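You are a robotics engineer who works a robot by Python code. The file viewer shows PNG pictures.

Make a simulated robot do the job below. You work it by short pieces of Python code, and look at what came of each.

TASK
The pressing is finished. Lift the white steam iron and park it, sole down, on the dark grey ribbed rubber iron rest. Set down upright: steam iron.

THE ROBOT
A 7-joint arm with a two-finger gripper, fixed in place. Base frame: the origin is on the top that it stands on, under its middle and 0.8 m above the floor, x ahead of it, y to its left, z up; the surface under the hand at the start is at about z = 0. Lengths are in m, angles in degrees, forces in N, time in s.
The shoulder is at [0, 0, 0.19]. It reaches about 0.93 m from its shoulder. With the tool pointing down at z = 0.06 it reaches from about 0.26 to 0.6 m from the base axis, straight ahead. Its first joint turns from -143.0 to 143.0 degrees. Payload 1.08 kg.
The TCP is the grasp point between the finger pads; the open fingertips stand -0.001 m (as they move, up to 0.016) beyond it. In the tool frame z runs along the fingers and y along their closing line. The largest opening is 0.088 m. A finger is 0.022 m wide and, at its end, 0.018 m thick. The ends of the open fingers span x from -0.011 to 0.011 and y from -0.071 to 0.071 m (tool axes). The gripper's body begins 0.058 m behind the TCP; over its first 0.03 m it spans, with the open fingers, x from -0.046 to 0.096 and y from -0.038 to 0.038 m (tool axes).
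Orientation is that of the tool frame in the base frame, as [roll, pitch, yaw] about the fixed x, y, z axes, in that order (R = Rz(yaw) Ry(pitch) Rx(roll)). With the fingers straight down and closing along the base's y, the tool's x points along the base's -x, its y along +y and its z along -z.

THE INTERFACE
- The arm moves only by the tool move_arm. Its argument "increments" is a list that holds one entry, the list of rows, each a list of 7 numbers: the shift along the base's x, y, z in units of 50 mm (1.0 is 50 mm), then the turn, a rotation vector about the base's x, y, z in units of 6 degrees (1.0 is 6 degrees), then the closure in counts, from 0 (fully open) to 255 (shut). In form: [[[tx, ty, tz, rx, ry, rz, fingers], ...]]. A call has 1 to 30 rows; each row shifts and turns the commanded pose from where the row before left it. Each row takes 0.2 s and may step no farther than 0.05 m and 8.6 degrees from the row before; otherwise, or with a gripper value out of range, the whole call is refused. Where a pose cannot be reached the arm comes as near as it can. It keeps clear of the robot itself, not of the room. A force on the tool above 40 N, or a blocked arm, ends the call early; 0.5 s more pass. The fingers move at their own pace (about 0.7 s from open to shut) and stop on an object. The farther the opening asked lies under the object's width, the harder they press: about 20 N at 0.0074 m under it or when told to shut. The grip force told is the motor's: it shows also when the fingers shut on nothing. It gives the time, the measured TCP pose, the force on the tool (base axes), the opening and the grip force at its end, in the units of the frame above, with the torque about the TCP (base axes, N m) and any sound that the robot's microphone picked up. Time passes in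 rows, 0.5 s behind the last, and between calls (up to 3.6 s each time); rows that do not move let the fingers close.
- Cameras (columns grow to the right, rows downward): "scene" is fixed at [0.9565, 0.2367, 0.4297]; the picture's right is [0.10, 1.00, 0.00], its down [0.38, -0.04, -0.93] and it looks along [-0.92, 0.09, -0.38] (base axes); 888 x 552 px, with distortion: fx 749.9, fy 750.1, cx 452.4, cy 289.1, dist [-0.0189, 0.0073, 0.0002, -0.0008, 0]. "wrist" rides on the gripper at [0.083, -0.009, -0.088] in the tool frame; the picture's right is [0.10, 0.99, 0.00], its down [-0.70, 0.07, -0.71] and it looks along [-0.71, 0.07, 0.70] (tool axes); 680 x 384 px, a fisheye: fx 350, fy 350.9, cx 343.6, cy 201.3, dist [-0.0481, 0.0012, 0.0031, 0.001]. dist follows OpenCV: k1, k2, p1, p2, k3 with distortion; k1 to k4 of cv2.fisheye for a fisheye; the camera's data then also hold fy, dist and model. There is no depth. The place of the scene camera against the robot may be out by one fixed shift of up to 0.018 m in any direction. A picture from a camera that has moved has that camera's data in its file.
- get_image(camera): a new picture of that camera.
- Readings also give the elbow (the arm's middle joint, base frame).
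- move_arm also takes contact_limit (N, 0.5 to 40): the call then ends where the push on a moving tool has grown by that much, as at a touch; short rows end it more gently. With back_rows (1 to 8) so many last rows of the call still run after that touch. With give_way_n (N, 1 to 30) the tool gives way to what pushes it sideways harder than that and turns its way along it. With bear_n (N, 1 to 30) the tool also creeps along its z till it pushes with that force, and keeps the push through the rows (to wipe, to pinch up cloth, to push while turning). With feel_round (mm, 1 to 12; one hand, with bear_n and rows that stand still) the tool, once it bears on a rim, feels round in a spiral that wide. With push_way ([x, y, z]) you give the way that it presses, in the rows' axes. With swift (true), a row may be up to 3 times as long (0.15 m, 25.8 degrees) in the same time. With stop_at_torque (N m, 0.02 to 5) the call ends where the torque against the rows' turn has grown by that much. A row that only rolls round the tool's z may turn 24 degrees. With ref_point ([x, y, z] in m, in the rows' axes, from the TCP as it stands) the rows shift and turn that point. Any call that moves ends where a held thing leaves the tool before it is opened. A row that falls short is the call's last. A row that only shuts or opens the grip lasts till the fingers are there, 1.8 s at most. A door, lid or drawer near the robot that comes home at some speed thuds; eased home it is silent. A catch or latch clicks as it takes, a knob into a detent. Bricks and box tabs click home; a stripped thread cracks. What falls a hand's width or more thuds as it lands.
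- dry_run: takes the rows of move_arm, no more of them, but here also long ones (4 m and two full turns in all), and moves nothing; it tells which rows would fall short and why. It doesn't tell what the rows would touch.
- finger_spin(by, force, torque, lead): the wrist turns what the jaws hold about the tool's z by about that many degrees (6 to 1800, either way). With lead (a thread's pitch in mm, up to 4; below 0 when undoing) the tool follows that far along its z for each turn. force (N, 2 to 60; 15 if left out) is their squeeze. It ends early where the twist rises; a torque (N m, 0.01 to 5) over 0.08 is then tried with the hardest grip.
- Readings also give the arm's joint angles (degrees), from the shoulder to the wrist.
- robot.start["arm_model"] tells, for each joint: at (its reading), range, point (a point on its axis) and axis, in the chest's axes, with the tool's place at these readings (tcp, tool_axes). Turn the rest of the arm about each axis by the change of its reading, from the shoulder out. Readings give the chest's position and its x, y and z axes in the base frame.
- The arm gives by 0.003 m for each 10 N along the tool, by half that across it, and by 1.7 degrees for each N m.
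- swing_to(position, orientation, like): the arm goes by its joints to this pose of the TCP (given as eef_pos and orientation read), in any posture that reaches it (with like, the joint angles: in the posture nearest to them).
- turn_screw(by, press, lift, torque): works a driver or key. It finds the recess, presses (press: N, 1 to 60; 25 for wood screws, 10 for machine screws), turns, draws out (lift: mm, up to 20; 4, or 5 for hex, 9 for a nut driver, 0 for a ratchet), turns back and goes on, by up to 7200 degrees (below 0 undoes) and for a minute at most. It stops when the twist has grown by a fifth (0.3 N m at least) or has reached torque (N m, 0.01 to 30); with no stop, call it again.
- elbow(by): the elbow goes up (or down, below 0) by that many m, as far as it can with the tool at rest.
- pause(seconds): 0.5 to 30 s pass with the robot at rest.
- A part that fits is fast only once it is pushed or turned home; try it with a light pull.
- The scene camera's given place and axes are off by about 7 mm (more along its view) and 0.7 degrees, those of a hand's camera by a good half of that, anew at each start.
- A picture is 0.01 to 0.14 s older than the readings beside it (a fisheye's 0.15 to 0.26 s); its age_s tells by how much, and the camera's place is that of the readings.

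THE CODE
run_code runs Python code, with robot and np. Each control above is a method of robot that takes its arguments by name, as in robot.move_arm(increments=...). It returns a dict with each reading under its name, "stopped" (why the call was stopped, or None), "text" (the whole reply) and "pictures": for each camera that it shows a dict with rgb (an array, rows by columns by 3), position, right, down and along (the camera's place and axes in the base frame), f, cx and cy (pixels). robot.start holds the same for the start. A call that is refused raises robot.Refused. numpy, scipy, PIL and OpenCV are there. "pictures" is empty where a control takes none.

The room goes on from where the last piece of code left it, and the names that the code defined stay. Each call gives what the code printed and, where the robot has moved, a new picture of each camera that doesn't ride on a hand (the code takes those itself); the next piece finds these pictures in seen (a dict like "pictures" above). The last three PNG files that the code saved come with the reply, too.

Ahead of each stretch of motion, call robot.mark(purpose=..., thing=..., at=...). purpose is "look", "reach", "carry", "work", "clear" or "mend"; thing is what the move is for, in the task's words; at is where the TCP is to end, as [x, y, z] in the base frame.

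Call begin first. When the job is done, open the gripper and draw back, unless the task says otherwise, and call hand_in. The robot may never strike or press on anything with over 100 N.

Request:
begin()

```text
The code runs in /workdir/runs/start0.
time: 0.0
eef_pos: [0.284, 0.4196, 0.2841]
orientation: [-180.0, 0.0, 179.9]
ft_force: [-0.2, -0.5, -0.4]
ft_torque: [-0.03, -0.04, 0.04]
gripper_width: 0.0878
grip_force: 0.0
joint angles: [-55.3, 15.6, -0.5, 12.0, 0.7, 28.4, 55.9]
elbow: [0.1796, 0.2705, 0.5466]
chest position: [-0.0003, -0.0003, 0.2758]
chest axes: [[1.0, 0.0002, 0.0], [-0.0002, 1.0, 0.0], [0.0, 0.0, 1.0]]
at 0 s; pictures: scene
```

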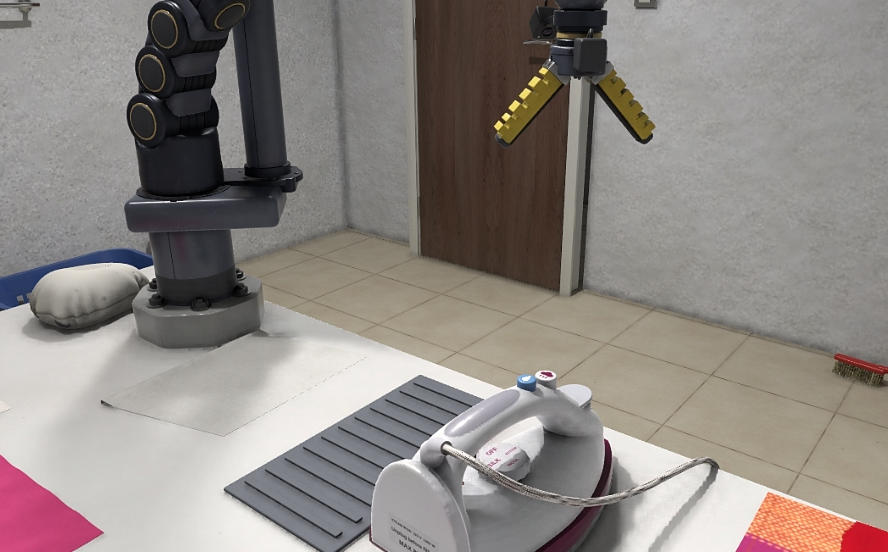

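```python
from PIL import Image
import cv2
print(robot.start.keys())
print(robot.start['text'])
print(robot.start['arm_model'])
s=robot.get_image(camera='scene'); w=robot.get_image(camera='wrist')
print(s['text']); print(w['text'])
S=s['pictures']['scene']; W=w['pictures']['wrist']
for P in (S,W): print({k:v for k,v in P.items() if k!='rgb'})
Image.fromarray(S['rgb']).resize((1776,1104),Image.LANCZOS).save('s0.png')
Image.fromarray(W['rgb']).resize((1360,768),Image.LANCZOS).save('w0.png')
```

```text
dict_keys(['stopped', 'text', 'time', 'eef_pos', 'orientation', 'ft_force', 'ft_torque', 'gripper_width', 'grip_force', 'joint angles', 'elbow', 'chest position', 'chest axes', 'pictures', 'arm_model'])
time: 0.0
eef_pos: [0.284, 0.4196, 0.2841]
orientation: [-180.0, 0.0, 179.9]
ft_force: [-0.2, -0.5, -0.4]
ft_torque: [-0.03, -0.04, 0.04]
gripper_width: 0.0878
grip_force: 0.0
joint angles: [-55.3, 15.6, -0.5, 12.0, 0.7, 28.4, 55.9]
elbow: [0.1796, 0.2705, 0.5466]
chest position: [-0.0003, -0.0003, 0.2758]
chest axes: [[1.0, 0.0002, 0.0], [-0.0002, 1.0, 0.0], [0.0, 0.0, 1.0]]
{'at': [-55.27, 15.58, -0.51, 11.99, 0.73, 28.41, 55.94], 'range': [[-141.0, 141.0], [-24.0, 37.0], [-36.0, 36.0], [-17.0, 37.0], [-164.0, 164.0], [-39.0, 39.0], [-172.0, 172.0]], 'point': [[0.0, 0.0, -0.085], [0.0251, 0.0362, 0.102], [0.0712, 0.1036, 0.1788], [0.1805, 0.2679, 0.2719], [0.2118, 0.3142, 0.2673], [0.2829, 0.4195, 0.1829], [0.2829, 0.4195, 0.1229]], 'axis': [[0.0, 0.0, -1.0], [-2.4656, 1.709, 0.0], [0.7806, 1.1263, -1.4568], [-3.3167, 2.2353, -0.0491], [0.5578, 0.8259, -0.0825], [-2.486, 1.6793, 0.0013], [-0.0001, 0.0006, -1.0]], 'slides': [False, False, False, False, False, False, False], 'tcp': [0.2829, 0.4196, 0.008], 'tool_axes': [[-1.0, -0.0004, 0.0001], [-0.0004, 1.0, 0.0006], [-0.0001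, 0.0006, -1.0]]}
taken
taken
{'position': array([0.9565, 0.2367, 0.4297]), 'right': array([0.0981, 0.9952, 0.    ]), 'down': array([ 0.3772, -0.0372, -0.9254]), 'along': array([-0.9209,  0.0908, -0.379 ]), 'f': 749.9, 'cx': 452.4, 'cy': 289.1, 'fy': 750.1, 'dist': array([-0.0189,  0.0073,  0.0002, -0.0008,  0.    ]), 'model': 'radial', 'age_s': 0.07}
{'position': array([0.1995, 0.4114, 0.3716]), 'right': array([-1.047e-01,  9.945e-01,  8.000e-04]), 'down': array([0.7013, 0.0732, 0.7091]), 'along': array([ 0.7052,  0.0748, -0.7051]), 'f': 350.0, 'cx': 343.6, 'cy': 201.3, 'fy': 350.9, 'dist': array([-0.0481,  0.0012,  0.0031,  0.001 ]), 'model': 'fisheye', 'age_s': 0.24}
at 0 s; pictures: s0.png, w0.png
```

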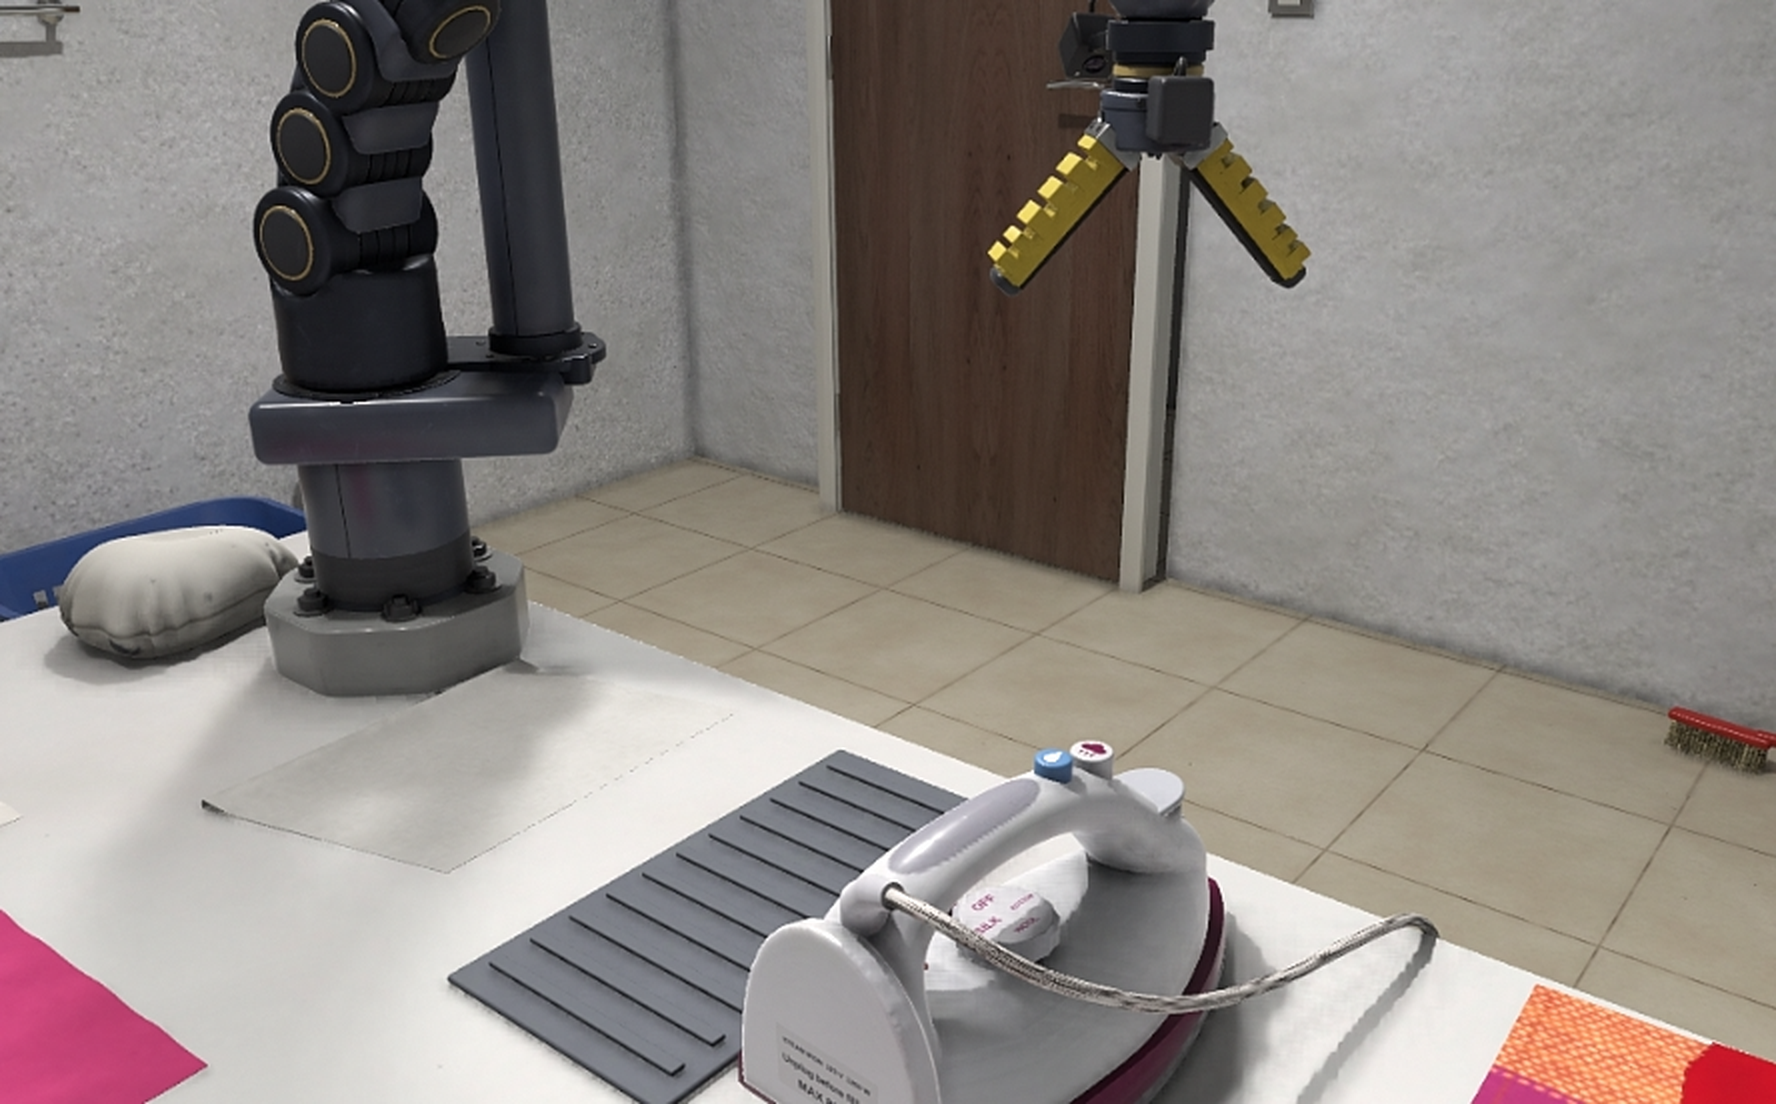

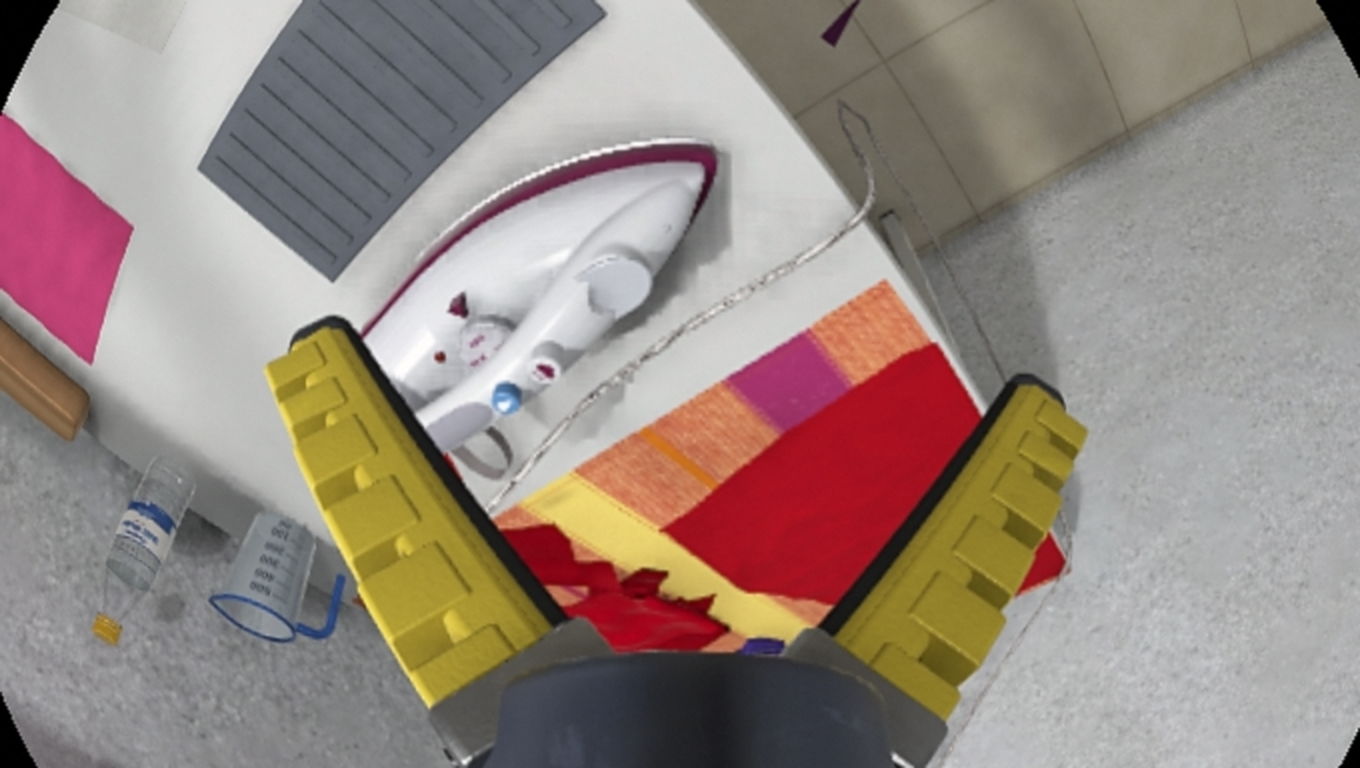

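```python
def ray(P,u,v):
    K=np.array([[P['f'],0,P['cx']],[0,P['fy'],P['cy']],[0,0,1.]])
    p=np.array([[[u,v]]],float)
    if P['model']=='fisheye': x,y=cv2.fisheye.undistortPoints(p,K,np.array(P['dist'],float))[0,0]
    else: x,y=cv2.undistortPoints(p,K,np.array(P['dist'],float))[0,0]
    d=x*P['right']+y*P['down']+P['along']; return np.array(P['position']),d/np.linalg.norm(d)
def onz(P,u,v,z=0):
    o,d=ray(P,u,v); return o+d*(z-o[2])/d[2]
def proj(P,X):
    X=np.atleast_2d(X).astype(float)-P['position']
    c=np.stack([X@P['right'],X@P['down'],X@P['along']],1)
    K=np.array([[P['f'],0,P['cx']],[0,P['fy'],P['cy']],[0,0,1.]])
    if P['model']=='fisheye':
        r=np.hypot(c[:,0],c[:,1]); th=np.arctan2(r,c[:,2]); k=P['dist']
        td=th*(1+k[0]*th**2+k[1]*th**4+k[2]*th**6+k[3]*th**8)
        return np.stack([P['f']*td*c[:,0]/r+P['cx'],P['fy']*td*c[:,1]/r+P['cy']],1)
    return cv2.projectPoints(c,np.zeros(3),np.zeros(3),K,np.array(P['dist'],float))[0][:,0]
def tri(*obs):
    A=np.zeros((3,3));b=np.zeros(3);rs=[]
    for P,u,v in obs:
        o,d=ray(P,u,v);M=np.eye(3)-np.outer(d,d);A+=M;b+=M@o;rs.append((o,M))
    X=np.linalg.solve(A,b)
    return X.round(4),[round(float(np.linalg.norm(M@(X-o))),4) for o,M in rs]
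from PIL import ImageDraw
def crop(P,box,sc,name,pts=None,step=20):
    im=Image.fromarray(P['rgb']).crop(box).resize(((box[2]-box[0])*sc,(box[3]-box[1])*sc),Image.BICUBIC)
    d=ImageDraw.Draw(im)
    for u in range((box[0]//step+1)*step,box[2],step):
        x=(u-box[0]+.5)*sc; d.line([x,0,x,8],fill='red'); d.text((x+2,8),str(u),fill='red')
    for v in range((box[1]//step+1)*step,box[3],step):
        y=(v-box[1]+.5)*sc; d.line([0,y,8,y],fill='red'); d.text((10,y-5),str(v),fill='red')
    if pts is not None:
        for (u,v) in proj(P,pts):
            x=(u-box[0]+.5)*sc;y=(v-box[1]+.5)*sc; d.ellipse([x-3,y-3,x+3,y+3],outline='lime',fill='green')
    im.save(name)
crop(S,(340,350,640,552),5,'a.png'); crop(W,(160,50,400,270),5,'b.png')
print('blue',tri((S,526.5,379),(W,253,200.5)))
print('white',tri((S,546,374.5),(W,272.5,186)))
print('cap',tri((S,574,391),(W,308,143)))
for p in [(224,489),(420,375),(334,553)]: print(p,onz(S,*p,0.004))
for p in [(99,84),(166,140),(303,7)]: print(p,onz(W,*p,0.004))
print('rest corner',tri((S,224,489),(W,99,84)))
print('tip',onz(W,358,72,0.005))
```

```text
blue (array([0.4411, 0.3477, 0.1379]), [0.001, 0.001])
white (array([0.4252, 0.367 , 0.1323]), [0.0009, 0.0009])
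cap (array([0.3972, 0.3984, 0.099 ]), [0.0003, 0.0003])
(224, 489) [0.37855753 0.0852139  0.004     ]
(420, 375) [0.18238071 0.27492227 0.004     ]
(334, 553) [0.47157003 0.18860405 0.004     ]
(99, 84) [0.37678404 0.09500297 0.004     ]
(166, 140) [0.4721477  0.19012552 0.004     ]
(303, 7) [0.28690476 0.37839767 0.004     ]
rest corner (array([0.3784, 0.0879, 0.0012]), [0.0037, 0.0037])
tip [0.35932549 0.44485496 0.005     ]
at 0 s; pictures: a.png, b.png
```

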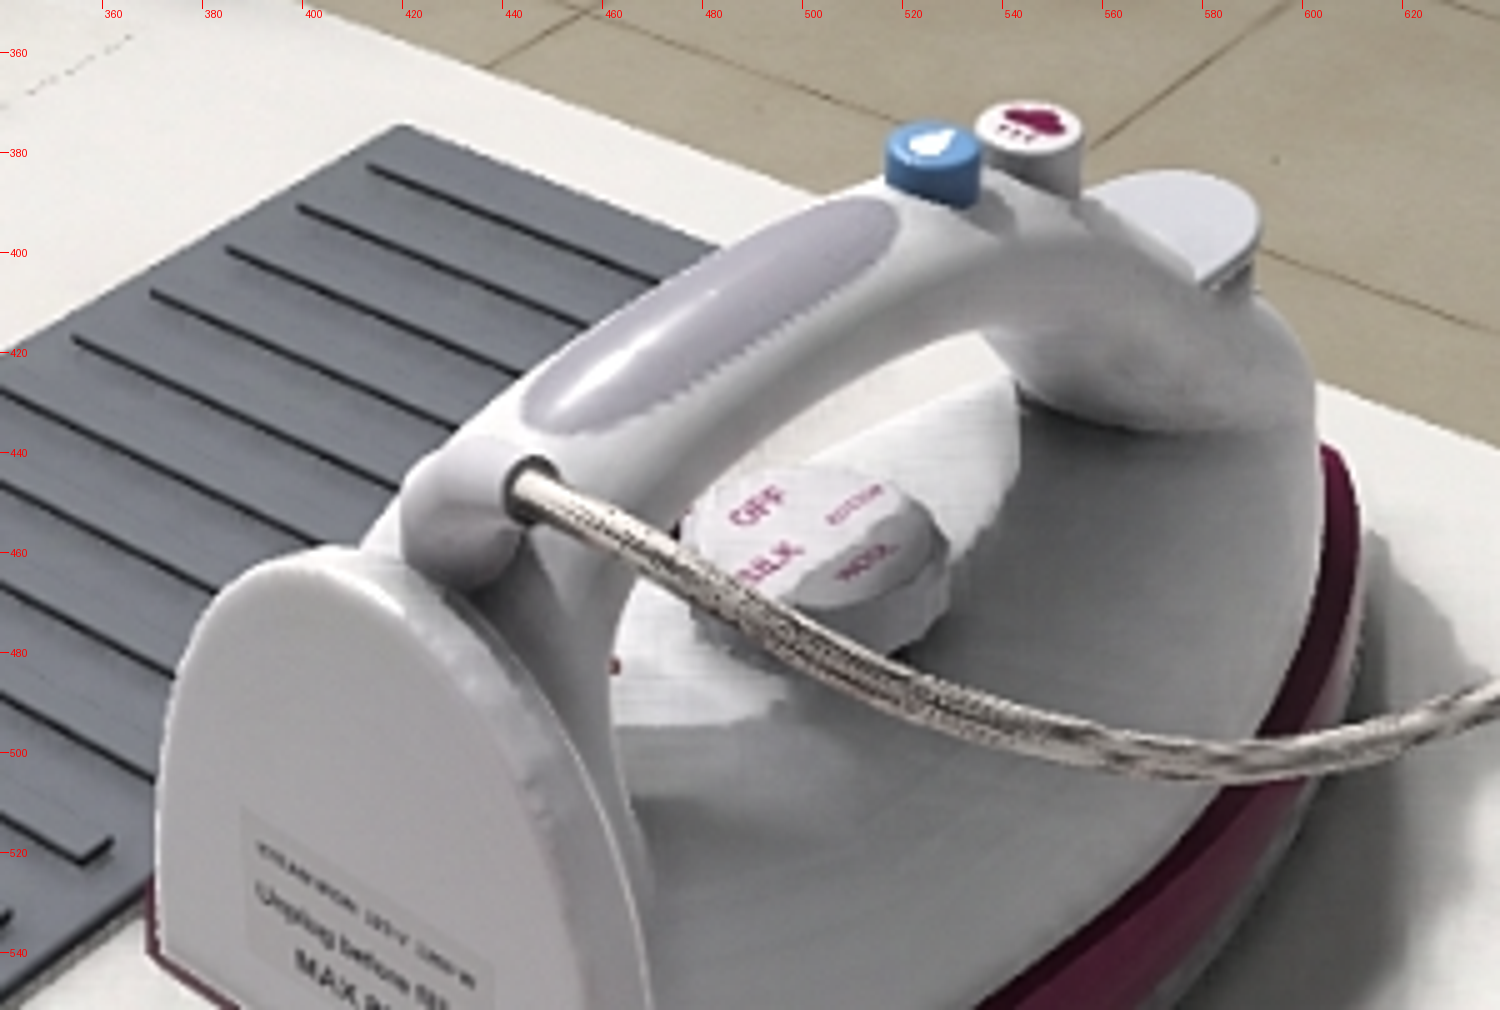

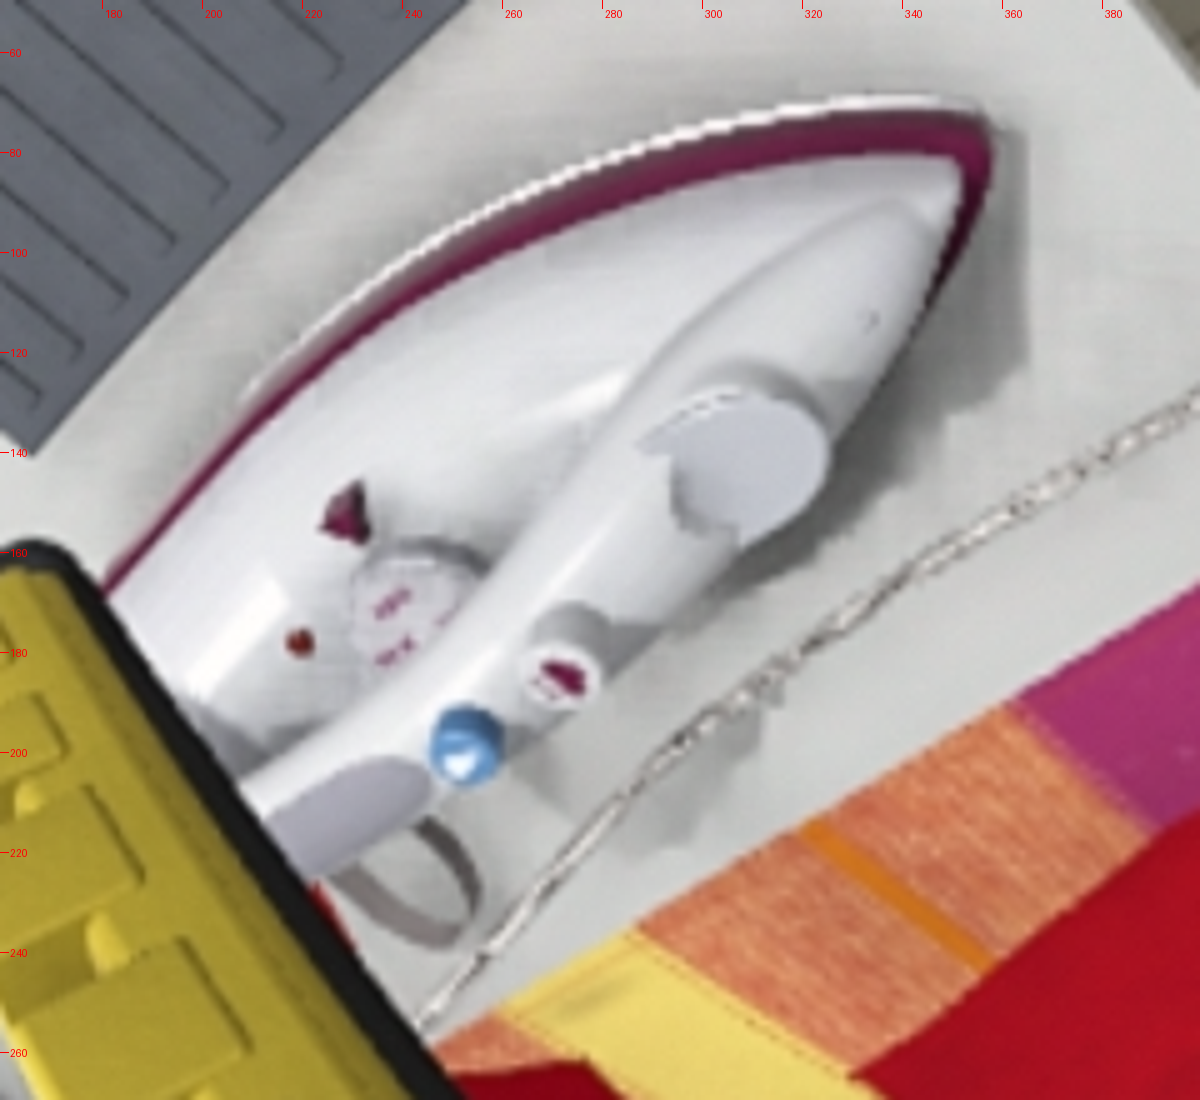

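```python
pts=np.array([[0.4411,0.3477],[0.4252,0.367],[0.3972,0.3984],[0.3593,0.4449]])
c=pts.mean(0);u_,s_,vt=np.linalg.svd(pts-c);ax=vt[0]*np.sign(vt[0][1]);print(ax,np.degrees(np.arctan2(ax[1],ax[0])))
a3=np.array([*ax,0]);n3=np.array([-ax[1],ax[0],0]);O=np.array([0.4411,0.3477,0])
def onpl(P,u,v,off=0):
    o,d=ray(P,u,v);t=(off-(o-O)@n3)/(d@n3);X=o+t*d;return np.round([(X-O)@a3,X[2]],4),X.round(4)
for nm,p in dict(inlay_front=(516,391),inlay_rear=(447,434),ball=(433,451),heeltop=(405,462),blue=(526.5,379),dial=(502,456),label=(412,535)).items(): print(nm,onpl(S,*p))
for nm,p in dict(inlay_front=(245,205),tip=(357,73),tip2=(351,82),nozzle=(334,113)).items(): print(nm,onpl(W,*p))
print('OFF',tri((S,491,451),(W,238,170)), 'SILK',tri((S,494,462),(W,238.5,180)))
def ortho(P,o,e1,e2,r1,r2,res=0.0005):
    A,B=np.meshgrid(np.arange(r1[0],r1[1],res),np.arange(r2[1],r2[0],-res))
    X=np.array(o)+A[...,None]*np.array(e1)+B[...,None]*np.array(e2)
    uv=proj(P,X.reshape(-1,3)).reshape(*A.shape,2).astype(np.float32)
    im=Image.fromarray(cv2.remap(P['rgb'],uv[...,0],uv[...,1],cv2.INTER_CUBIC));d=ImageDraw.Draw(im)
    for a in np.arange(np.ceil(r1[0]/.05)*.05,r1[1],.05):
        x=(a-r1[0])/res;d.line([x,0,x,im.size[1]],fill=(0,200,255));d.text((x+2,2),'%.2f'%a,fill='red')
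    for b in np.arange(np.ceil(r2[0]/.05)*.05,r2[1],.05):
        y=(r2[1]-b)/res;d.line([0,y,im.size[0],y],fill=(0,200,255));d.text((2,y+2),'%.2f'%b,fill='red')
    return im
ortho(S,O,a3,[0,0,1],(-.2,.16),(-.02,.18),0.0003).save('a.png')
ortho(W,[0,0,0.004],[1,0,0],[0,1,0],(.1,.75),(0,.65),0.0007).save('b.png')
ortho(S,[0,0,0.004],[1,0,0],[0,1,0],(.1,.75),(0,.65),0.0007).save('c.png')
```

```text
[-0.6454933   0.76376593] 130.20267144972516
inlay_front (array([-0.0144,  0.1331]), array([0.4504, 0.3367, 0.1331]))
inlay_rear (array([-0.0915,  0.1297]), array([0.5002, 0.2778, 0.1297]))
ball (array([-0.1057,  0.1222]), array([0.5093, 0.267 , 0.1222]))
heeltop (array([-0.1324,  0.1265]), array([0.5266, 0.2466, 0.1265]))
blue (array([-0.0017,  0.1387]), array([0.4422, 0.3464, 0.1387]))
dial (array([-0.0291,  0.0798]), array([0.4599, 0.3255, 0.0798]))
label (array([-0.1277,  0.0612]), array([0.5235, 0.2502, 0.0612]))
inlay_front (array([-0.0098,  0.1389]), array([0.4474, 0.3402, 0.1389]))
tip (array([0.1257, 0.0068]), array([0.3599, 0.4437, 0.0068]))
tip2 (array([0.1173, 0.0212]), array([0.3654, 0.4373, 0.0212]))
nozzle (array([0.0959, 0.0689]), array([0.3792, 0.4209, 0.0689]))
OFF (array([0.4535, 0.3184, 0.0805]), [0.0009, 0.0009]) SILK (array([0.4686, 0.3181, 0.0806]), [0.0004, 0.0004])
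at 0 s; pictures: a.png, b.png, c.png
```

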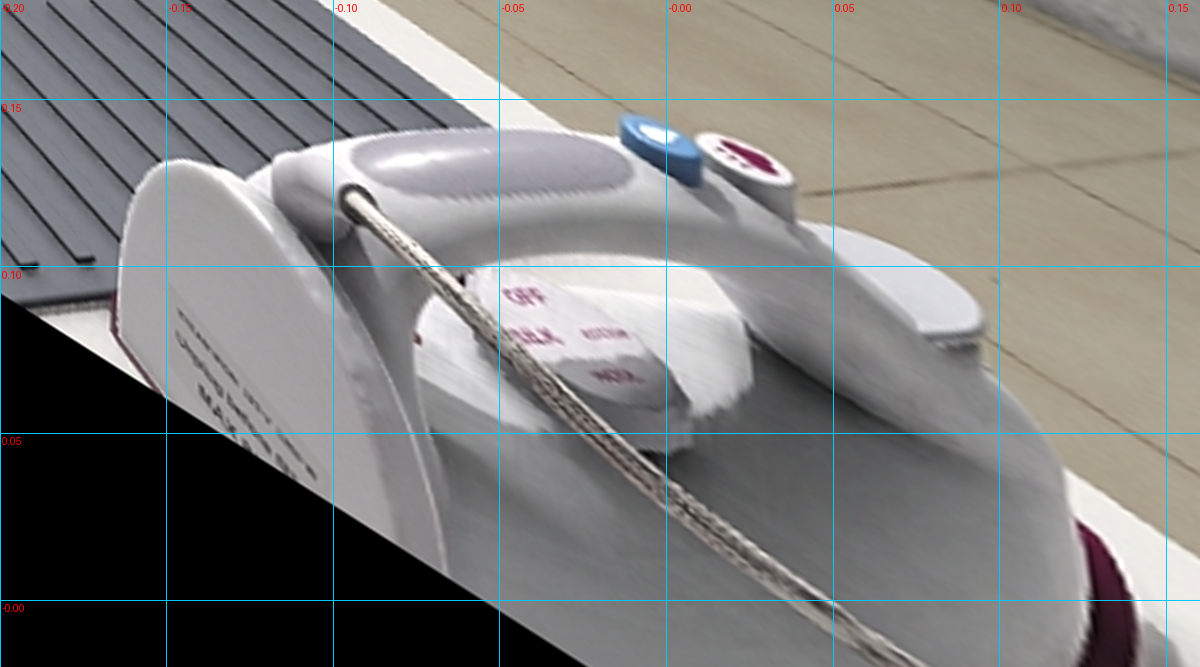

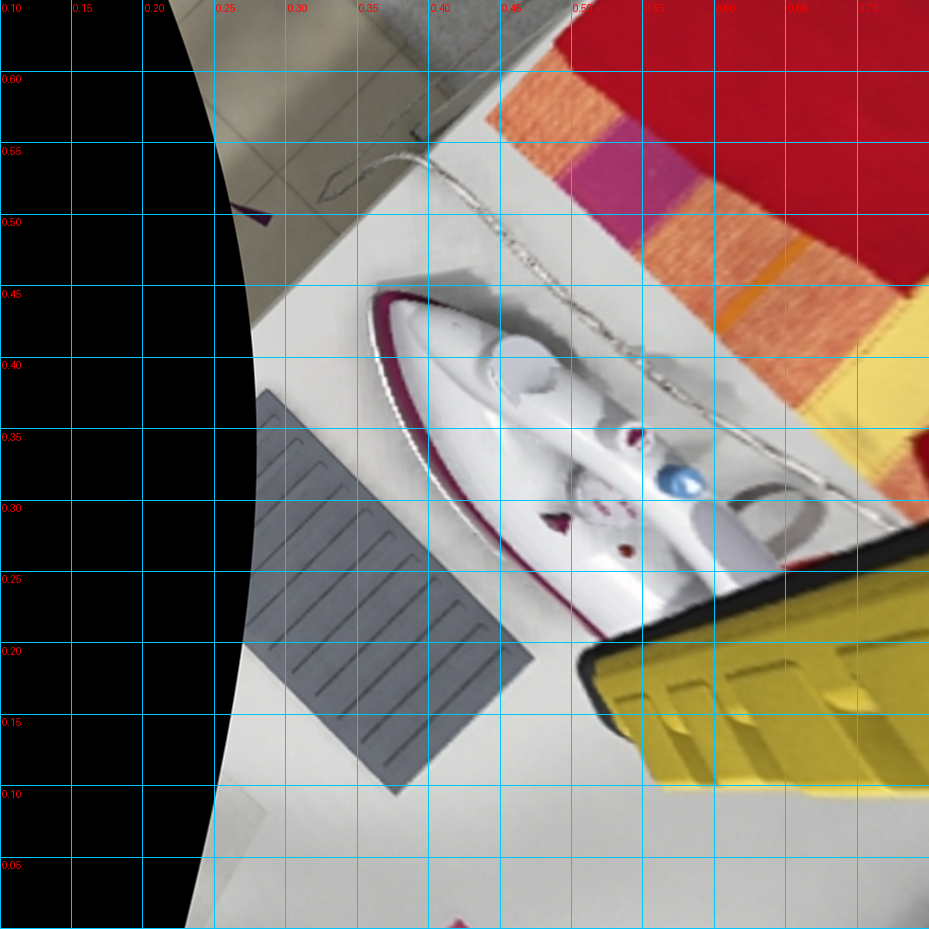

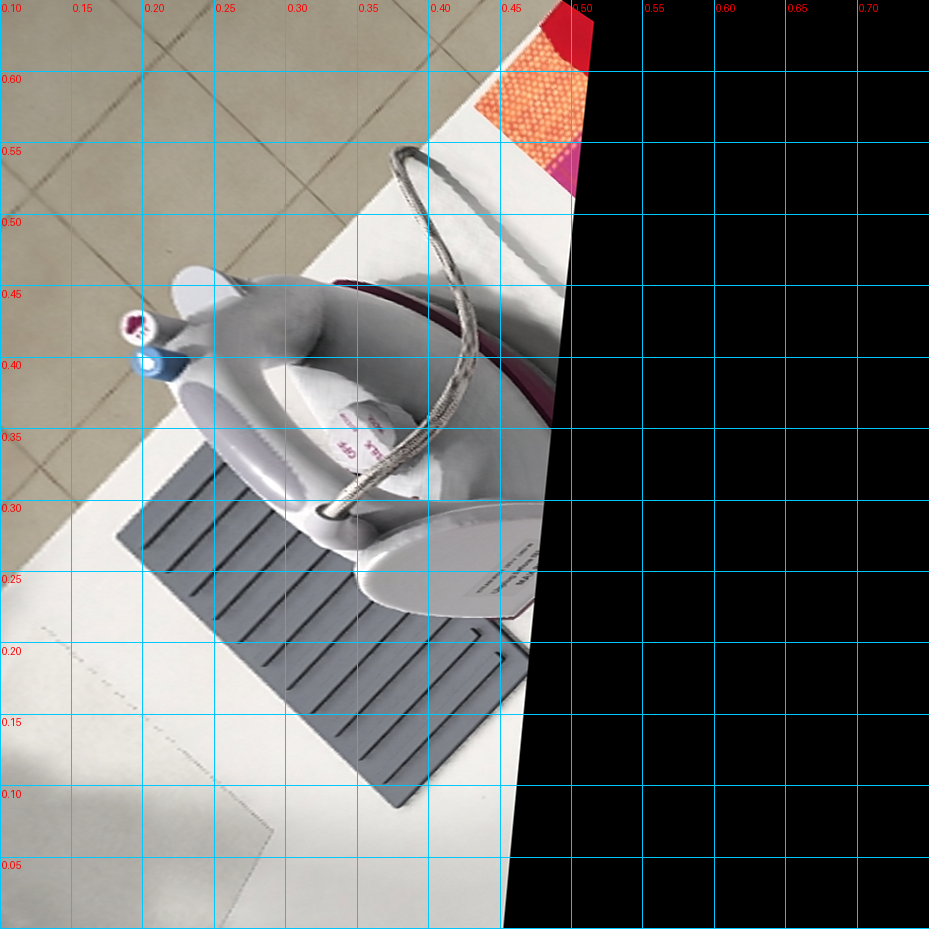

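```python
from scipy.spatial.transform import Rotation as Rot
from scipy.interpolate import interp1d
cs=np.array([(447,446),(470,459),(500,478),(530,492),(560,500),(590,502),(620,496),(650,483),(680,468),(705,459)],float)
cw=np.array([(245,254),(257,241),(275,221),(297,198),(320,181),(360,156),(400,130),(430,108)],float)
f=interp1d(np.arange(len(cs)),cs,axis=0)
for p in cw:
    r=[tri((S,*f(t)),(W,*p)) for t in np.linspace(0,len(cs)-1,200)]
    X,e=min(r,key=lambda q:q[1][0]);print(X,e,'s,n',round((X-O)@a3,3),round((X-O)@n3,3))
def rows_path(pts,dyaw,g0,g1,n,yawspan=(0,1)):
    pts=np.array(pts,float)
    def bez(t):
        q=pts.copy()
        while len(q)>1:q=q[:-1]*(1-t)+q[1:]*t
        return q[0]
    C=np.array([bez(t) for t in np.linspace(0,1,400)]);L=np.r_[0,np.cumsum(np.linalg.norm(np.diff(C,axis=0),axis=1))];L/=L[-1]
    t=np.linspace(0,1,n+1);s=t*t*(3-2*t)
    Pp=np.stack([np.interp(s,L,C[:,i]) for i in range(3)],1)
    y=np.clip((s-yawspan[0])/(yawspan[1]-yawspan[0]),0,1)*dyaw
    return [[*map(float,(Pp[i+1]-Pp[i])/.05),0.,0.,float(y[i+1]-y[i])/6,float(round(g0+(g1-g0)*s[i+1]))] for i in range(n)]
G=O-0.030*a3
p0=np.array(robot.start['eef_pos'])
pre=np.array([G[0],G[1],0.185])
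rows=rows_path([p0,[G[0],G[1],0.27],pre],130.2-179.9,0,60,12)
print(G,np.round(rows,2))
print(robot.dry_run(increments=[rows+[[0,0,-.7,0,0,0,60]]*2+[[0,0,1,0,0,0,60],[-2.2,-2.2,0,0,0,.7,60],[0,0,-.9,0,0,0,60]]])['text'])
```

```text
[0.5568 0.3246 0.1204] [0.0, 0.0] s,n -0.092 -0.073
[0.546  0.3392 0.1064] [0.0001, 0.0001] s,n -0.074 -0.075
[0.5278 0.3601 0.0866] [0.0002, 0.0002] s,n -0.046 -0.074
[0.5056 0.3862 0.0658] [0.0002, 0.0002] s,n -0.012 -0.074
[0.486  0.4126 0.0531] [0.0002, 0.0002] s,n 0.021 -0.076
[0.4525 0.458  0.0404] [0.0, 0.0] s,n 0.077 -0.08
[0.4177 0.5018 0.028 ] [0.0001, 0.0001] s,n 0.133 -0.082
[0.3897 0.534  0.0136] [0.0013, 0.0013] s,n 0.175 -0.081
[0.4604648  0.32478702 0.        ] [[ 8.00e-02 -5.00e-02 -1.00e-02  0.00e+00  0.00e+00 -1.60e-01  1.00e+00]
 [ 2.30e-01 -1.20e-01 -2.00e-02  0.00e+00  0.00e+00 -4.50e-01  4.00e+00]
 [ 3.50e-01 -1.90e-01 -4.00e-02  0.00e+00  0.00e+00 -6.80e-01  9.00e+00]
 [ 4.40e-01 -2.40e-01 -7.00e-02  0.00e+00  0.00e+00 -8.50e-01  1.60e+01]
 [ 4.90e-01 -2.60e-01 -1.00e-01  0.00e+00  0.00e+00 -9.70e-01  2.30e+01]
 [ 5.10e-01 -2.80e-01 -1.50e-01  0.00e+00  0.00e+00 -1.03e+00  3.00e+01]
 [ 4.90e-01 -2.70e-01 -2.20e-01  0.00e+00  0.00e+00 -1.03e+00  3.70e+01]
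 [ 4.30e-01 -2.30e-01 -2.90e-01  0.00e+00  0.00e+00 -9.70e-01  4.40e+01]
 [ 3.00e-01 -1.60e-01 -3.60e-01  0.00e+00  0.00e+00 -8.50e-01  5.10e+01]
 [ 1.50e-01 -8.00e-02 -3.60e-01  0.00e+00  0.00e+00 -6.80e-01  5.60e+01]
 [ 4.00e-02 -2.00e-02 -2.60e-01  0.00e+00  0.00e+00 -4.50e-01  5.90e+01]
 [ 0.00e+00 -0.00e+00 -1.00e-01  0.00e+00  0.00e+00 -1.60e-01  6.00e+01]]
every row is in reach
at 0 s; pictures: scene
```

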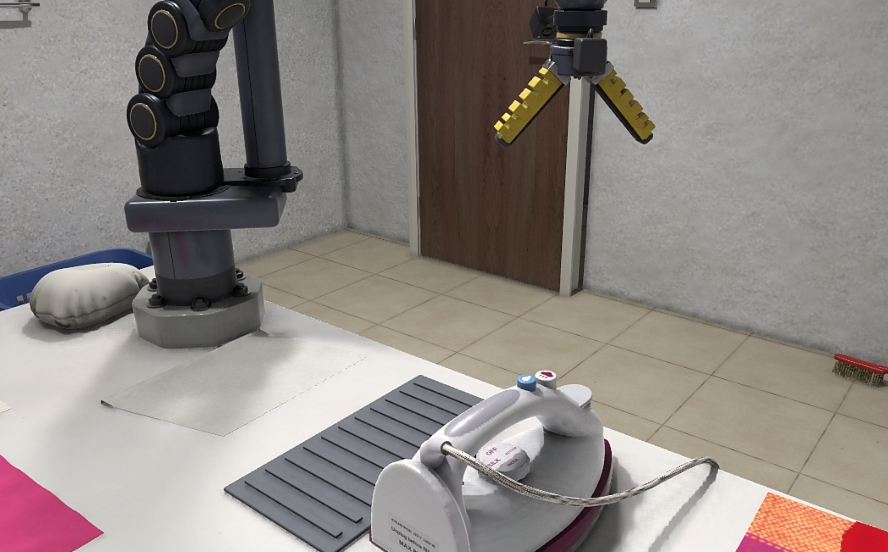

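```python
robot.mark(purpose='reach',thing='white steam iron',at=[float(G[0]),float(G[1]),0.114])
r=robot.move_arm(increments=[rows]);print(r['text'])
cmd=pre.copy()
W1=robot.get_image(camera='wrist')['pictures']['wrist'];S1=robot.get_image(camera='scene')['pictures']['scene']
print({k:v for k,v in W1.items() if k!='rgb'})
chk=np.array([[0.4411,0.3477,0.1379],[0.4252,0.367,0.1323],[0.3972,0.3984,0.099],[0.5002,0.2778,0.1297],[0.5266,0.2466,0.1265],[G[0],G[1],.135]])
crop(W1,(0,0,680,384),2,'a.png',chk,40)
```

```text
time: 2.8
eef_pos: [0.4588, 0.3246, 0.1834]
orientation: [179.9, -0.1, 130.3]
ft_force: [0.2, -0.8, -0.1]
ft_torque: [0.0, -0.01, 0.0]
gripper_width: 0.0703
grip_force: 1.7
joint angles: [-45.1, 22.5, 6.9, 7.1, -5.1, 27.8, 82.7]
elbow: [0.3103, 0.2268, 0.4529]
joints allow a turn about the tool's z of: [100.0, -270.0]
chest position: [-0.0003, -0.0003, 0.2758]
chest axes: [[1.0, 0.0, 0.0], [0.0, 1.0, 0.0], [0.0, 0.0, 1.0]]
{'position': array([0.3995, 0.3819, 0.273 ]), 'right': array([0.6935, 0.7204, 0.0028]), 'down': array([ 0.5065, -0.4904,  0.7092]), 'along': array([ 0.5123, -0.4904, -0.7051]), 'f': 350.0, 'cx': 343.6, 'cy': 201.3, 'fy': 350.9, 'dist': array([-0.0481,  0.0012,  0.0031,  0.001 ]), 'model': 'fisheye', 'age_s': 0.232}
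at 3 s; pictures: scene, a.png
```

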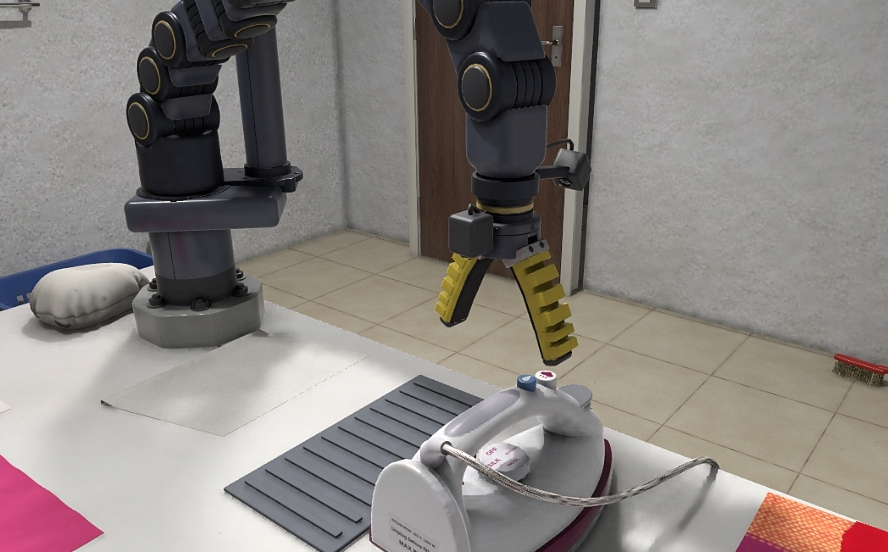

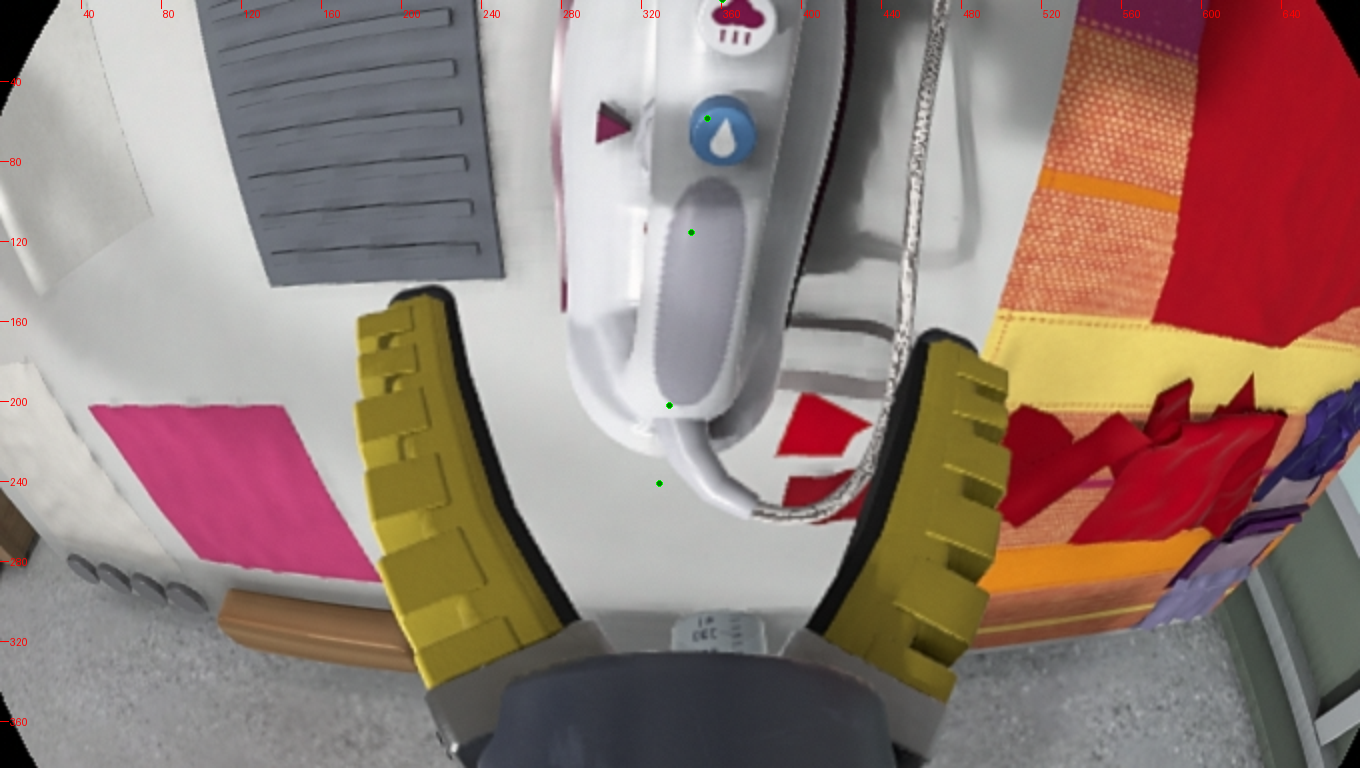

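```python
def Rof(r): return Rot.from_euler('xyz',r['orientation'],degrees=True).as_matrix()
R1=Rof(r);T1=np.array(r['eef_pos'])
def intool(P,u,v,R,T,x=0.011):
    o,d=ray(P,u,v);o=R.T@(o-T);d=R.T@d;return (o+d*(x-o[0])/d[0]).round(4)
for p in [(226,147),(462,167),(255,251),(424,270),(290,309),(403,314)]: print(p,intool(W1,*p,R1,T1,-0.011),intool(W1,*p,R1,T1,0.011))
def sn(X):X=np.array(X);return np.round([(X-O)@a3,(X-O)@n3,X[2]],4)
for nm,ob in dict(blue=[(S,526.5,379),(W,253,201),(W1,361.5,67.5)],white=[(S,546,374.5),(W,272.5,186),(W1,368.5,10)],inf=[(S,516,391),(W,245,205),(W1,357,88)],
  B=[(S,334,553),(W,166,140),(W1,252,138.5)],A=[(S,224,489),(W,99,84),(W1,135.5,142.5)]).items():
    X,e=tri(*ob);X2,e2=tri(*ob[1:]);print(nm,X,e,sn(X),'|',X2,e2,sn(X2))
X,e=tri((S,447,434),(W1,342,202));print('inlay rear',X,e,sn(X))
for p,z in [((361.5,67.5),.138),((368.5,10),.133),((357,88),.134),((342,202),.131),((325,110),.119),((384,116),.119),((317,170),.119),((375,176),.119),((281,156),.02),((393,165),.02)]: print(p,sn(onz(W1,*p,z)))
for p in [(252,138.5),(135.5,142.5),(237,0),(98,0)]:print(p,onz(W1,*p,.004))
crop(W1,(240,0,480,280),4,'a.png')
ortho(W1,[*O[:2],.125],a3,n3,(-.18,.06),(-.1,.1),0.00025).save('b.png')
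ortho(W1,[*O[:2],.005],a3,n3,(-.25,.1),(-.1,.3),0.0004).save('c.png')
```

```text
(226, 147) [-0.011  -0.0514  0.0323] [ 0.011  -0.0411  0.0036]
(462, 167) [-0.011   0.0571  0.0314] [0.011  0.0418 0.0029]
(255, 251) [-0.011  -0.0278 -0.0225] [ 0.011  -0.0232 -0.0383]
(424, 270) [-0.011   0.0285 -0.0262] [ 0.011   0.0199 -0.0411]
(290, 309) [-0.011  -0.0144 -0.0427] [ 0.011  -0.0129 -0.0537]
(403, 314) [-0.011   0.0196 -0.0428] [ 0.011   0.0131 -0.0538]
blue [0.4441 0.3474 0.1385] [0.0017, 0.0021, 0.0021] [-0.0022 -0.0021  0.1385] | [0.4487 0.3464 0.1316] [0.0005, 0.0005] [-0.0059 -0.005   0.1316]
white [0.4283 0.3665 0.1326] [0.0016, 0.0025, 0.0024] [ 0.0226 -0.0024  0.1326] | [0.4326 0.3659 0.1248] [0.0007, 0.0007] [ 0.0194 -0.0053  0.1248]
inf [0.4532 0.3377 0.1341] [0.0016, 0.001, 0.0009] [-0.0154 -0.0028  0.1341] | [0.4546 0.3379 0.1323] [0.0002, 0.0002] [-0.0162 -0.004   0.1323]
B [0.4726 0.1897 0.0039] [0.0013, 0.0004, 0.0011] [-0.141   0.0779  0.0039] | [0.4738 0.1889 0.0016] [0.0002, 0.0002] [-0.1424  0.0775  0.0016]
A [ 3.77e-01  8.85e-02 -3.00e-04] [0.0047, 0.0032, 0.0028] [-0.1566  0.2163 -0.0003] | [0.3762 0.0962 0.0045] [0.0006, 0.0006] [-0.1502  0.2119  0.0045]
inlay rear [0.5028 0.2794 0.1303] [0.002, 0.002] [-0.092  -0.003   0.1303]
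(361.5, 67.5) [-0.0036 -0.0039  0.138 ]
(368.5, 10) [ 0.0208 -0.004   0.133 ]
(357, 88) [-0.0155 -0.0037  0.134 ]
(342, 202) [-0.0897 -0.0045  0.131 ]
(325, 110) [-0.0371  0.0094  0.119 ]
(384, 116) [-0.0374 -0.0209  0.119 ]
(317, 170) [-0.0772  0.0112  0.119 ]
(375, 176) [-0.0784 -0.0227  0.119 ]
(281, 156) [-0.1471  0.0464  0.02  ]
(393, 165) [-0.1475 -0.0583  0.02  ]
(252, 138.5) [0.47307473 0.19080595 0.004     ]
(135.5, 142.5) [0.37603098 0.09659795 0.004     ]
(237, 0) [0.37897024 0.28830895 0.004     ]
(98, 0) [0.26372967 0.21335251 0.004     ]
at 3 s; pictures: a.png, b.png, c.png
```

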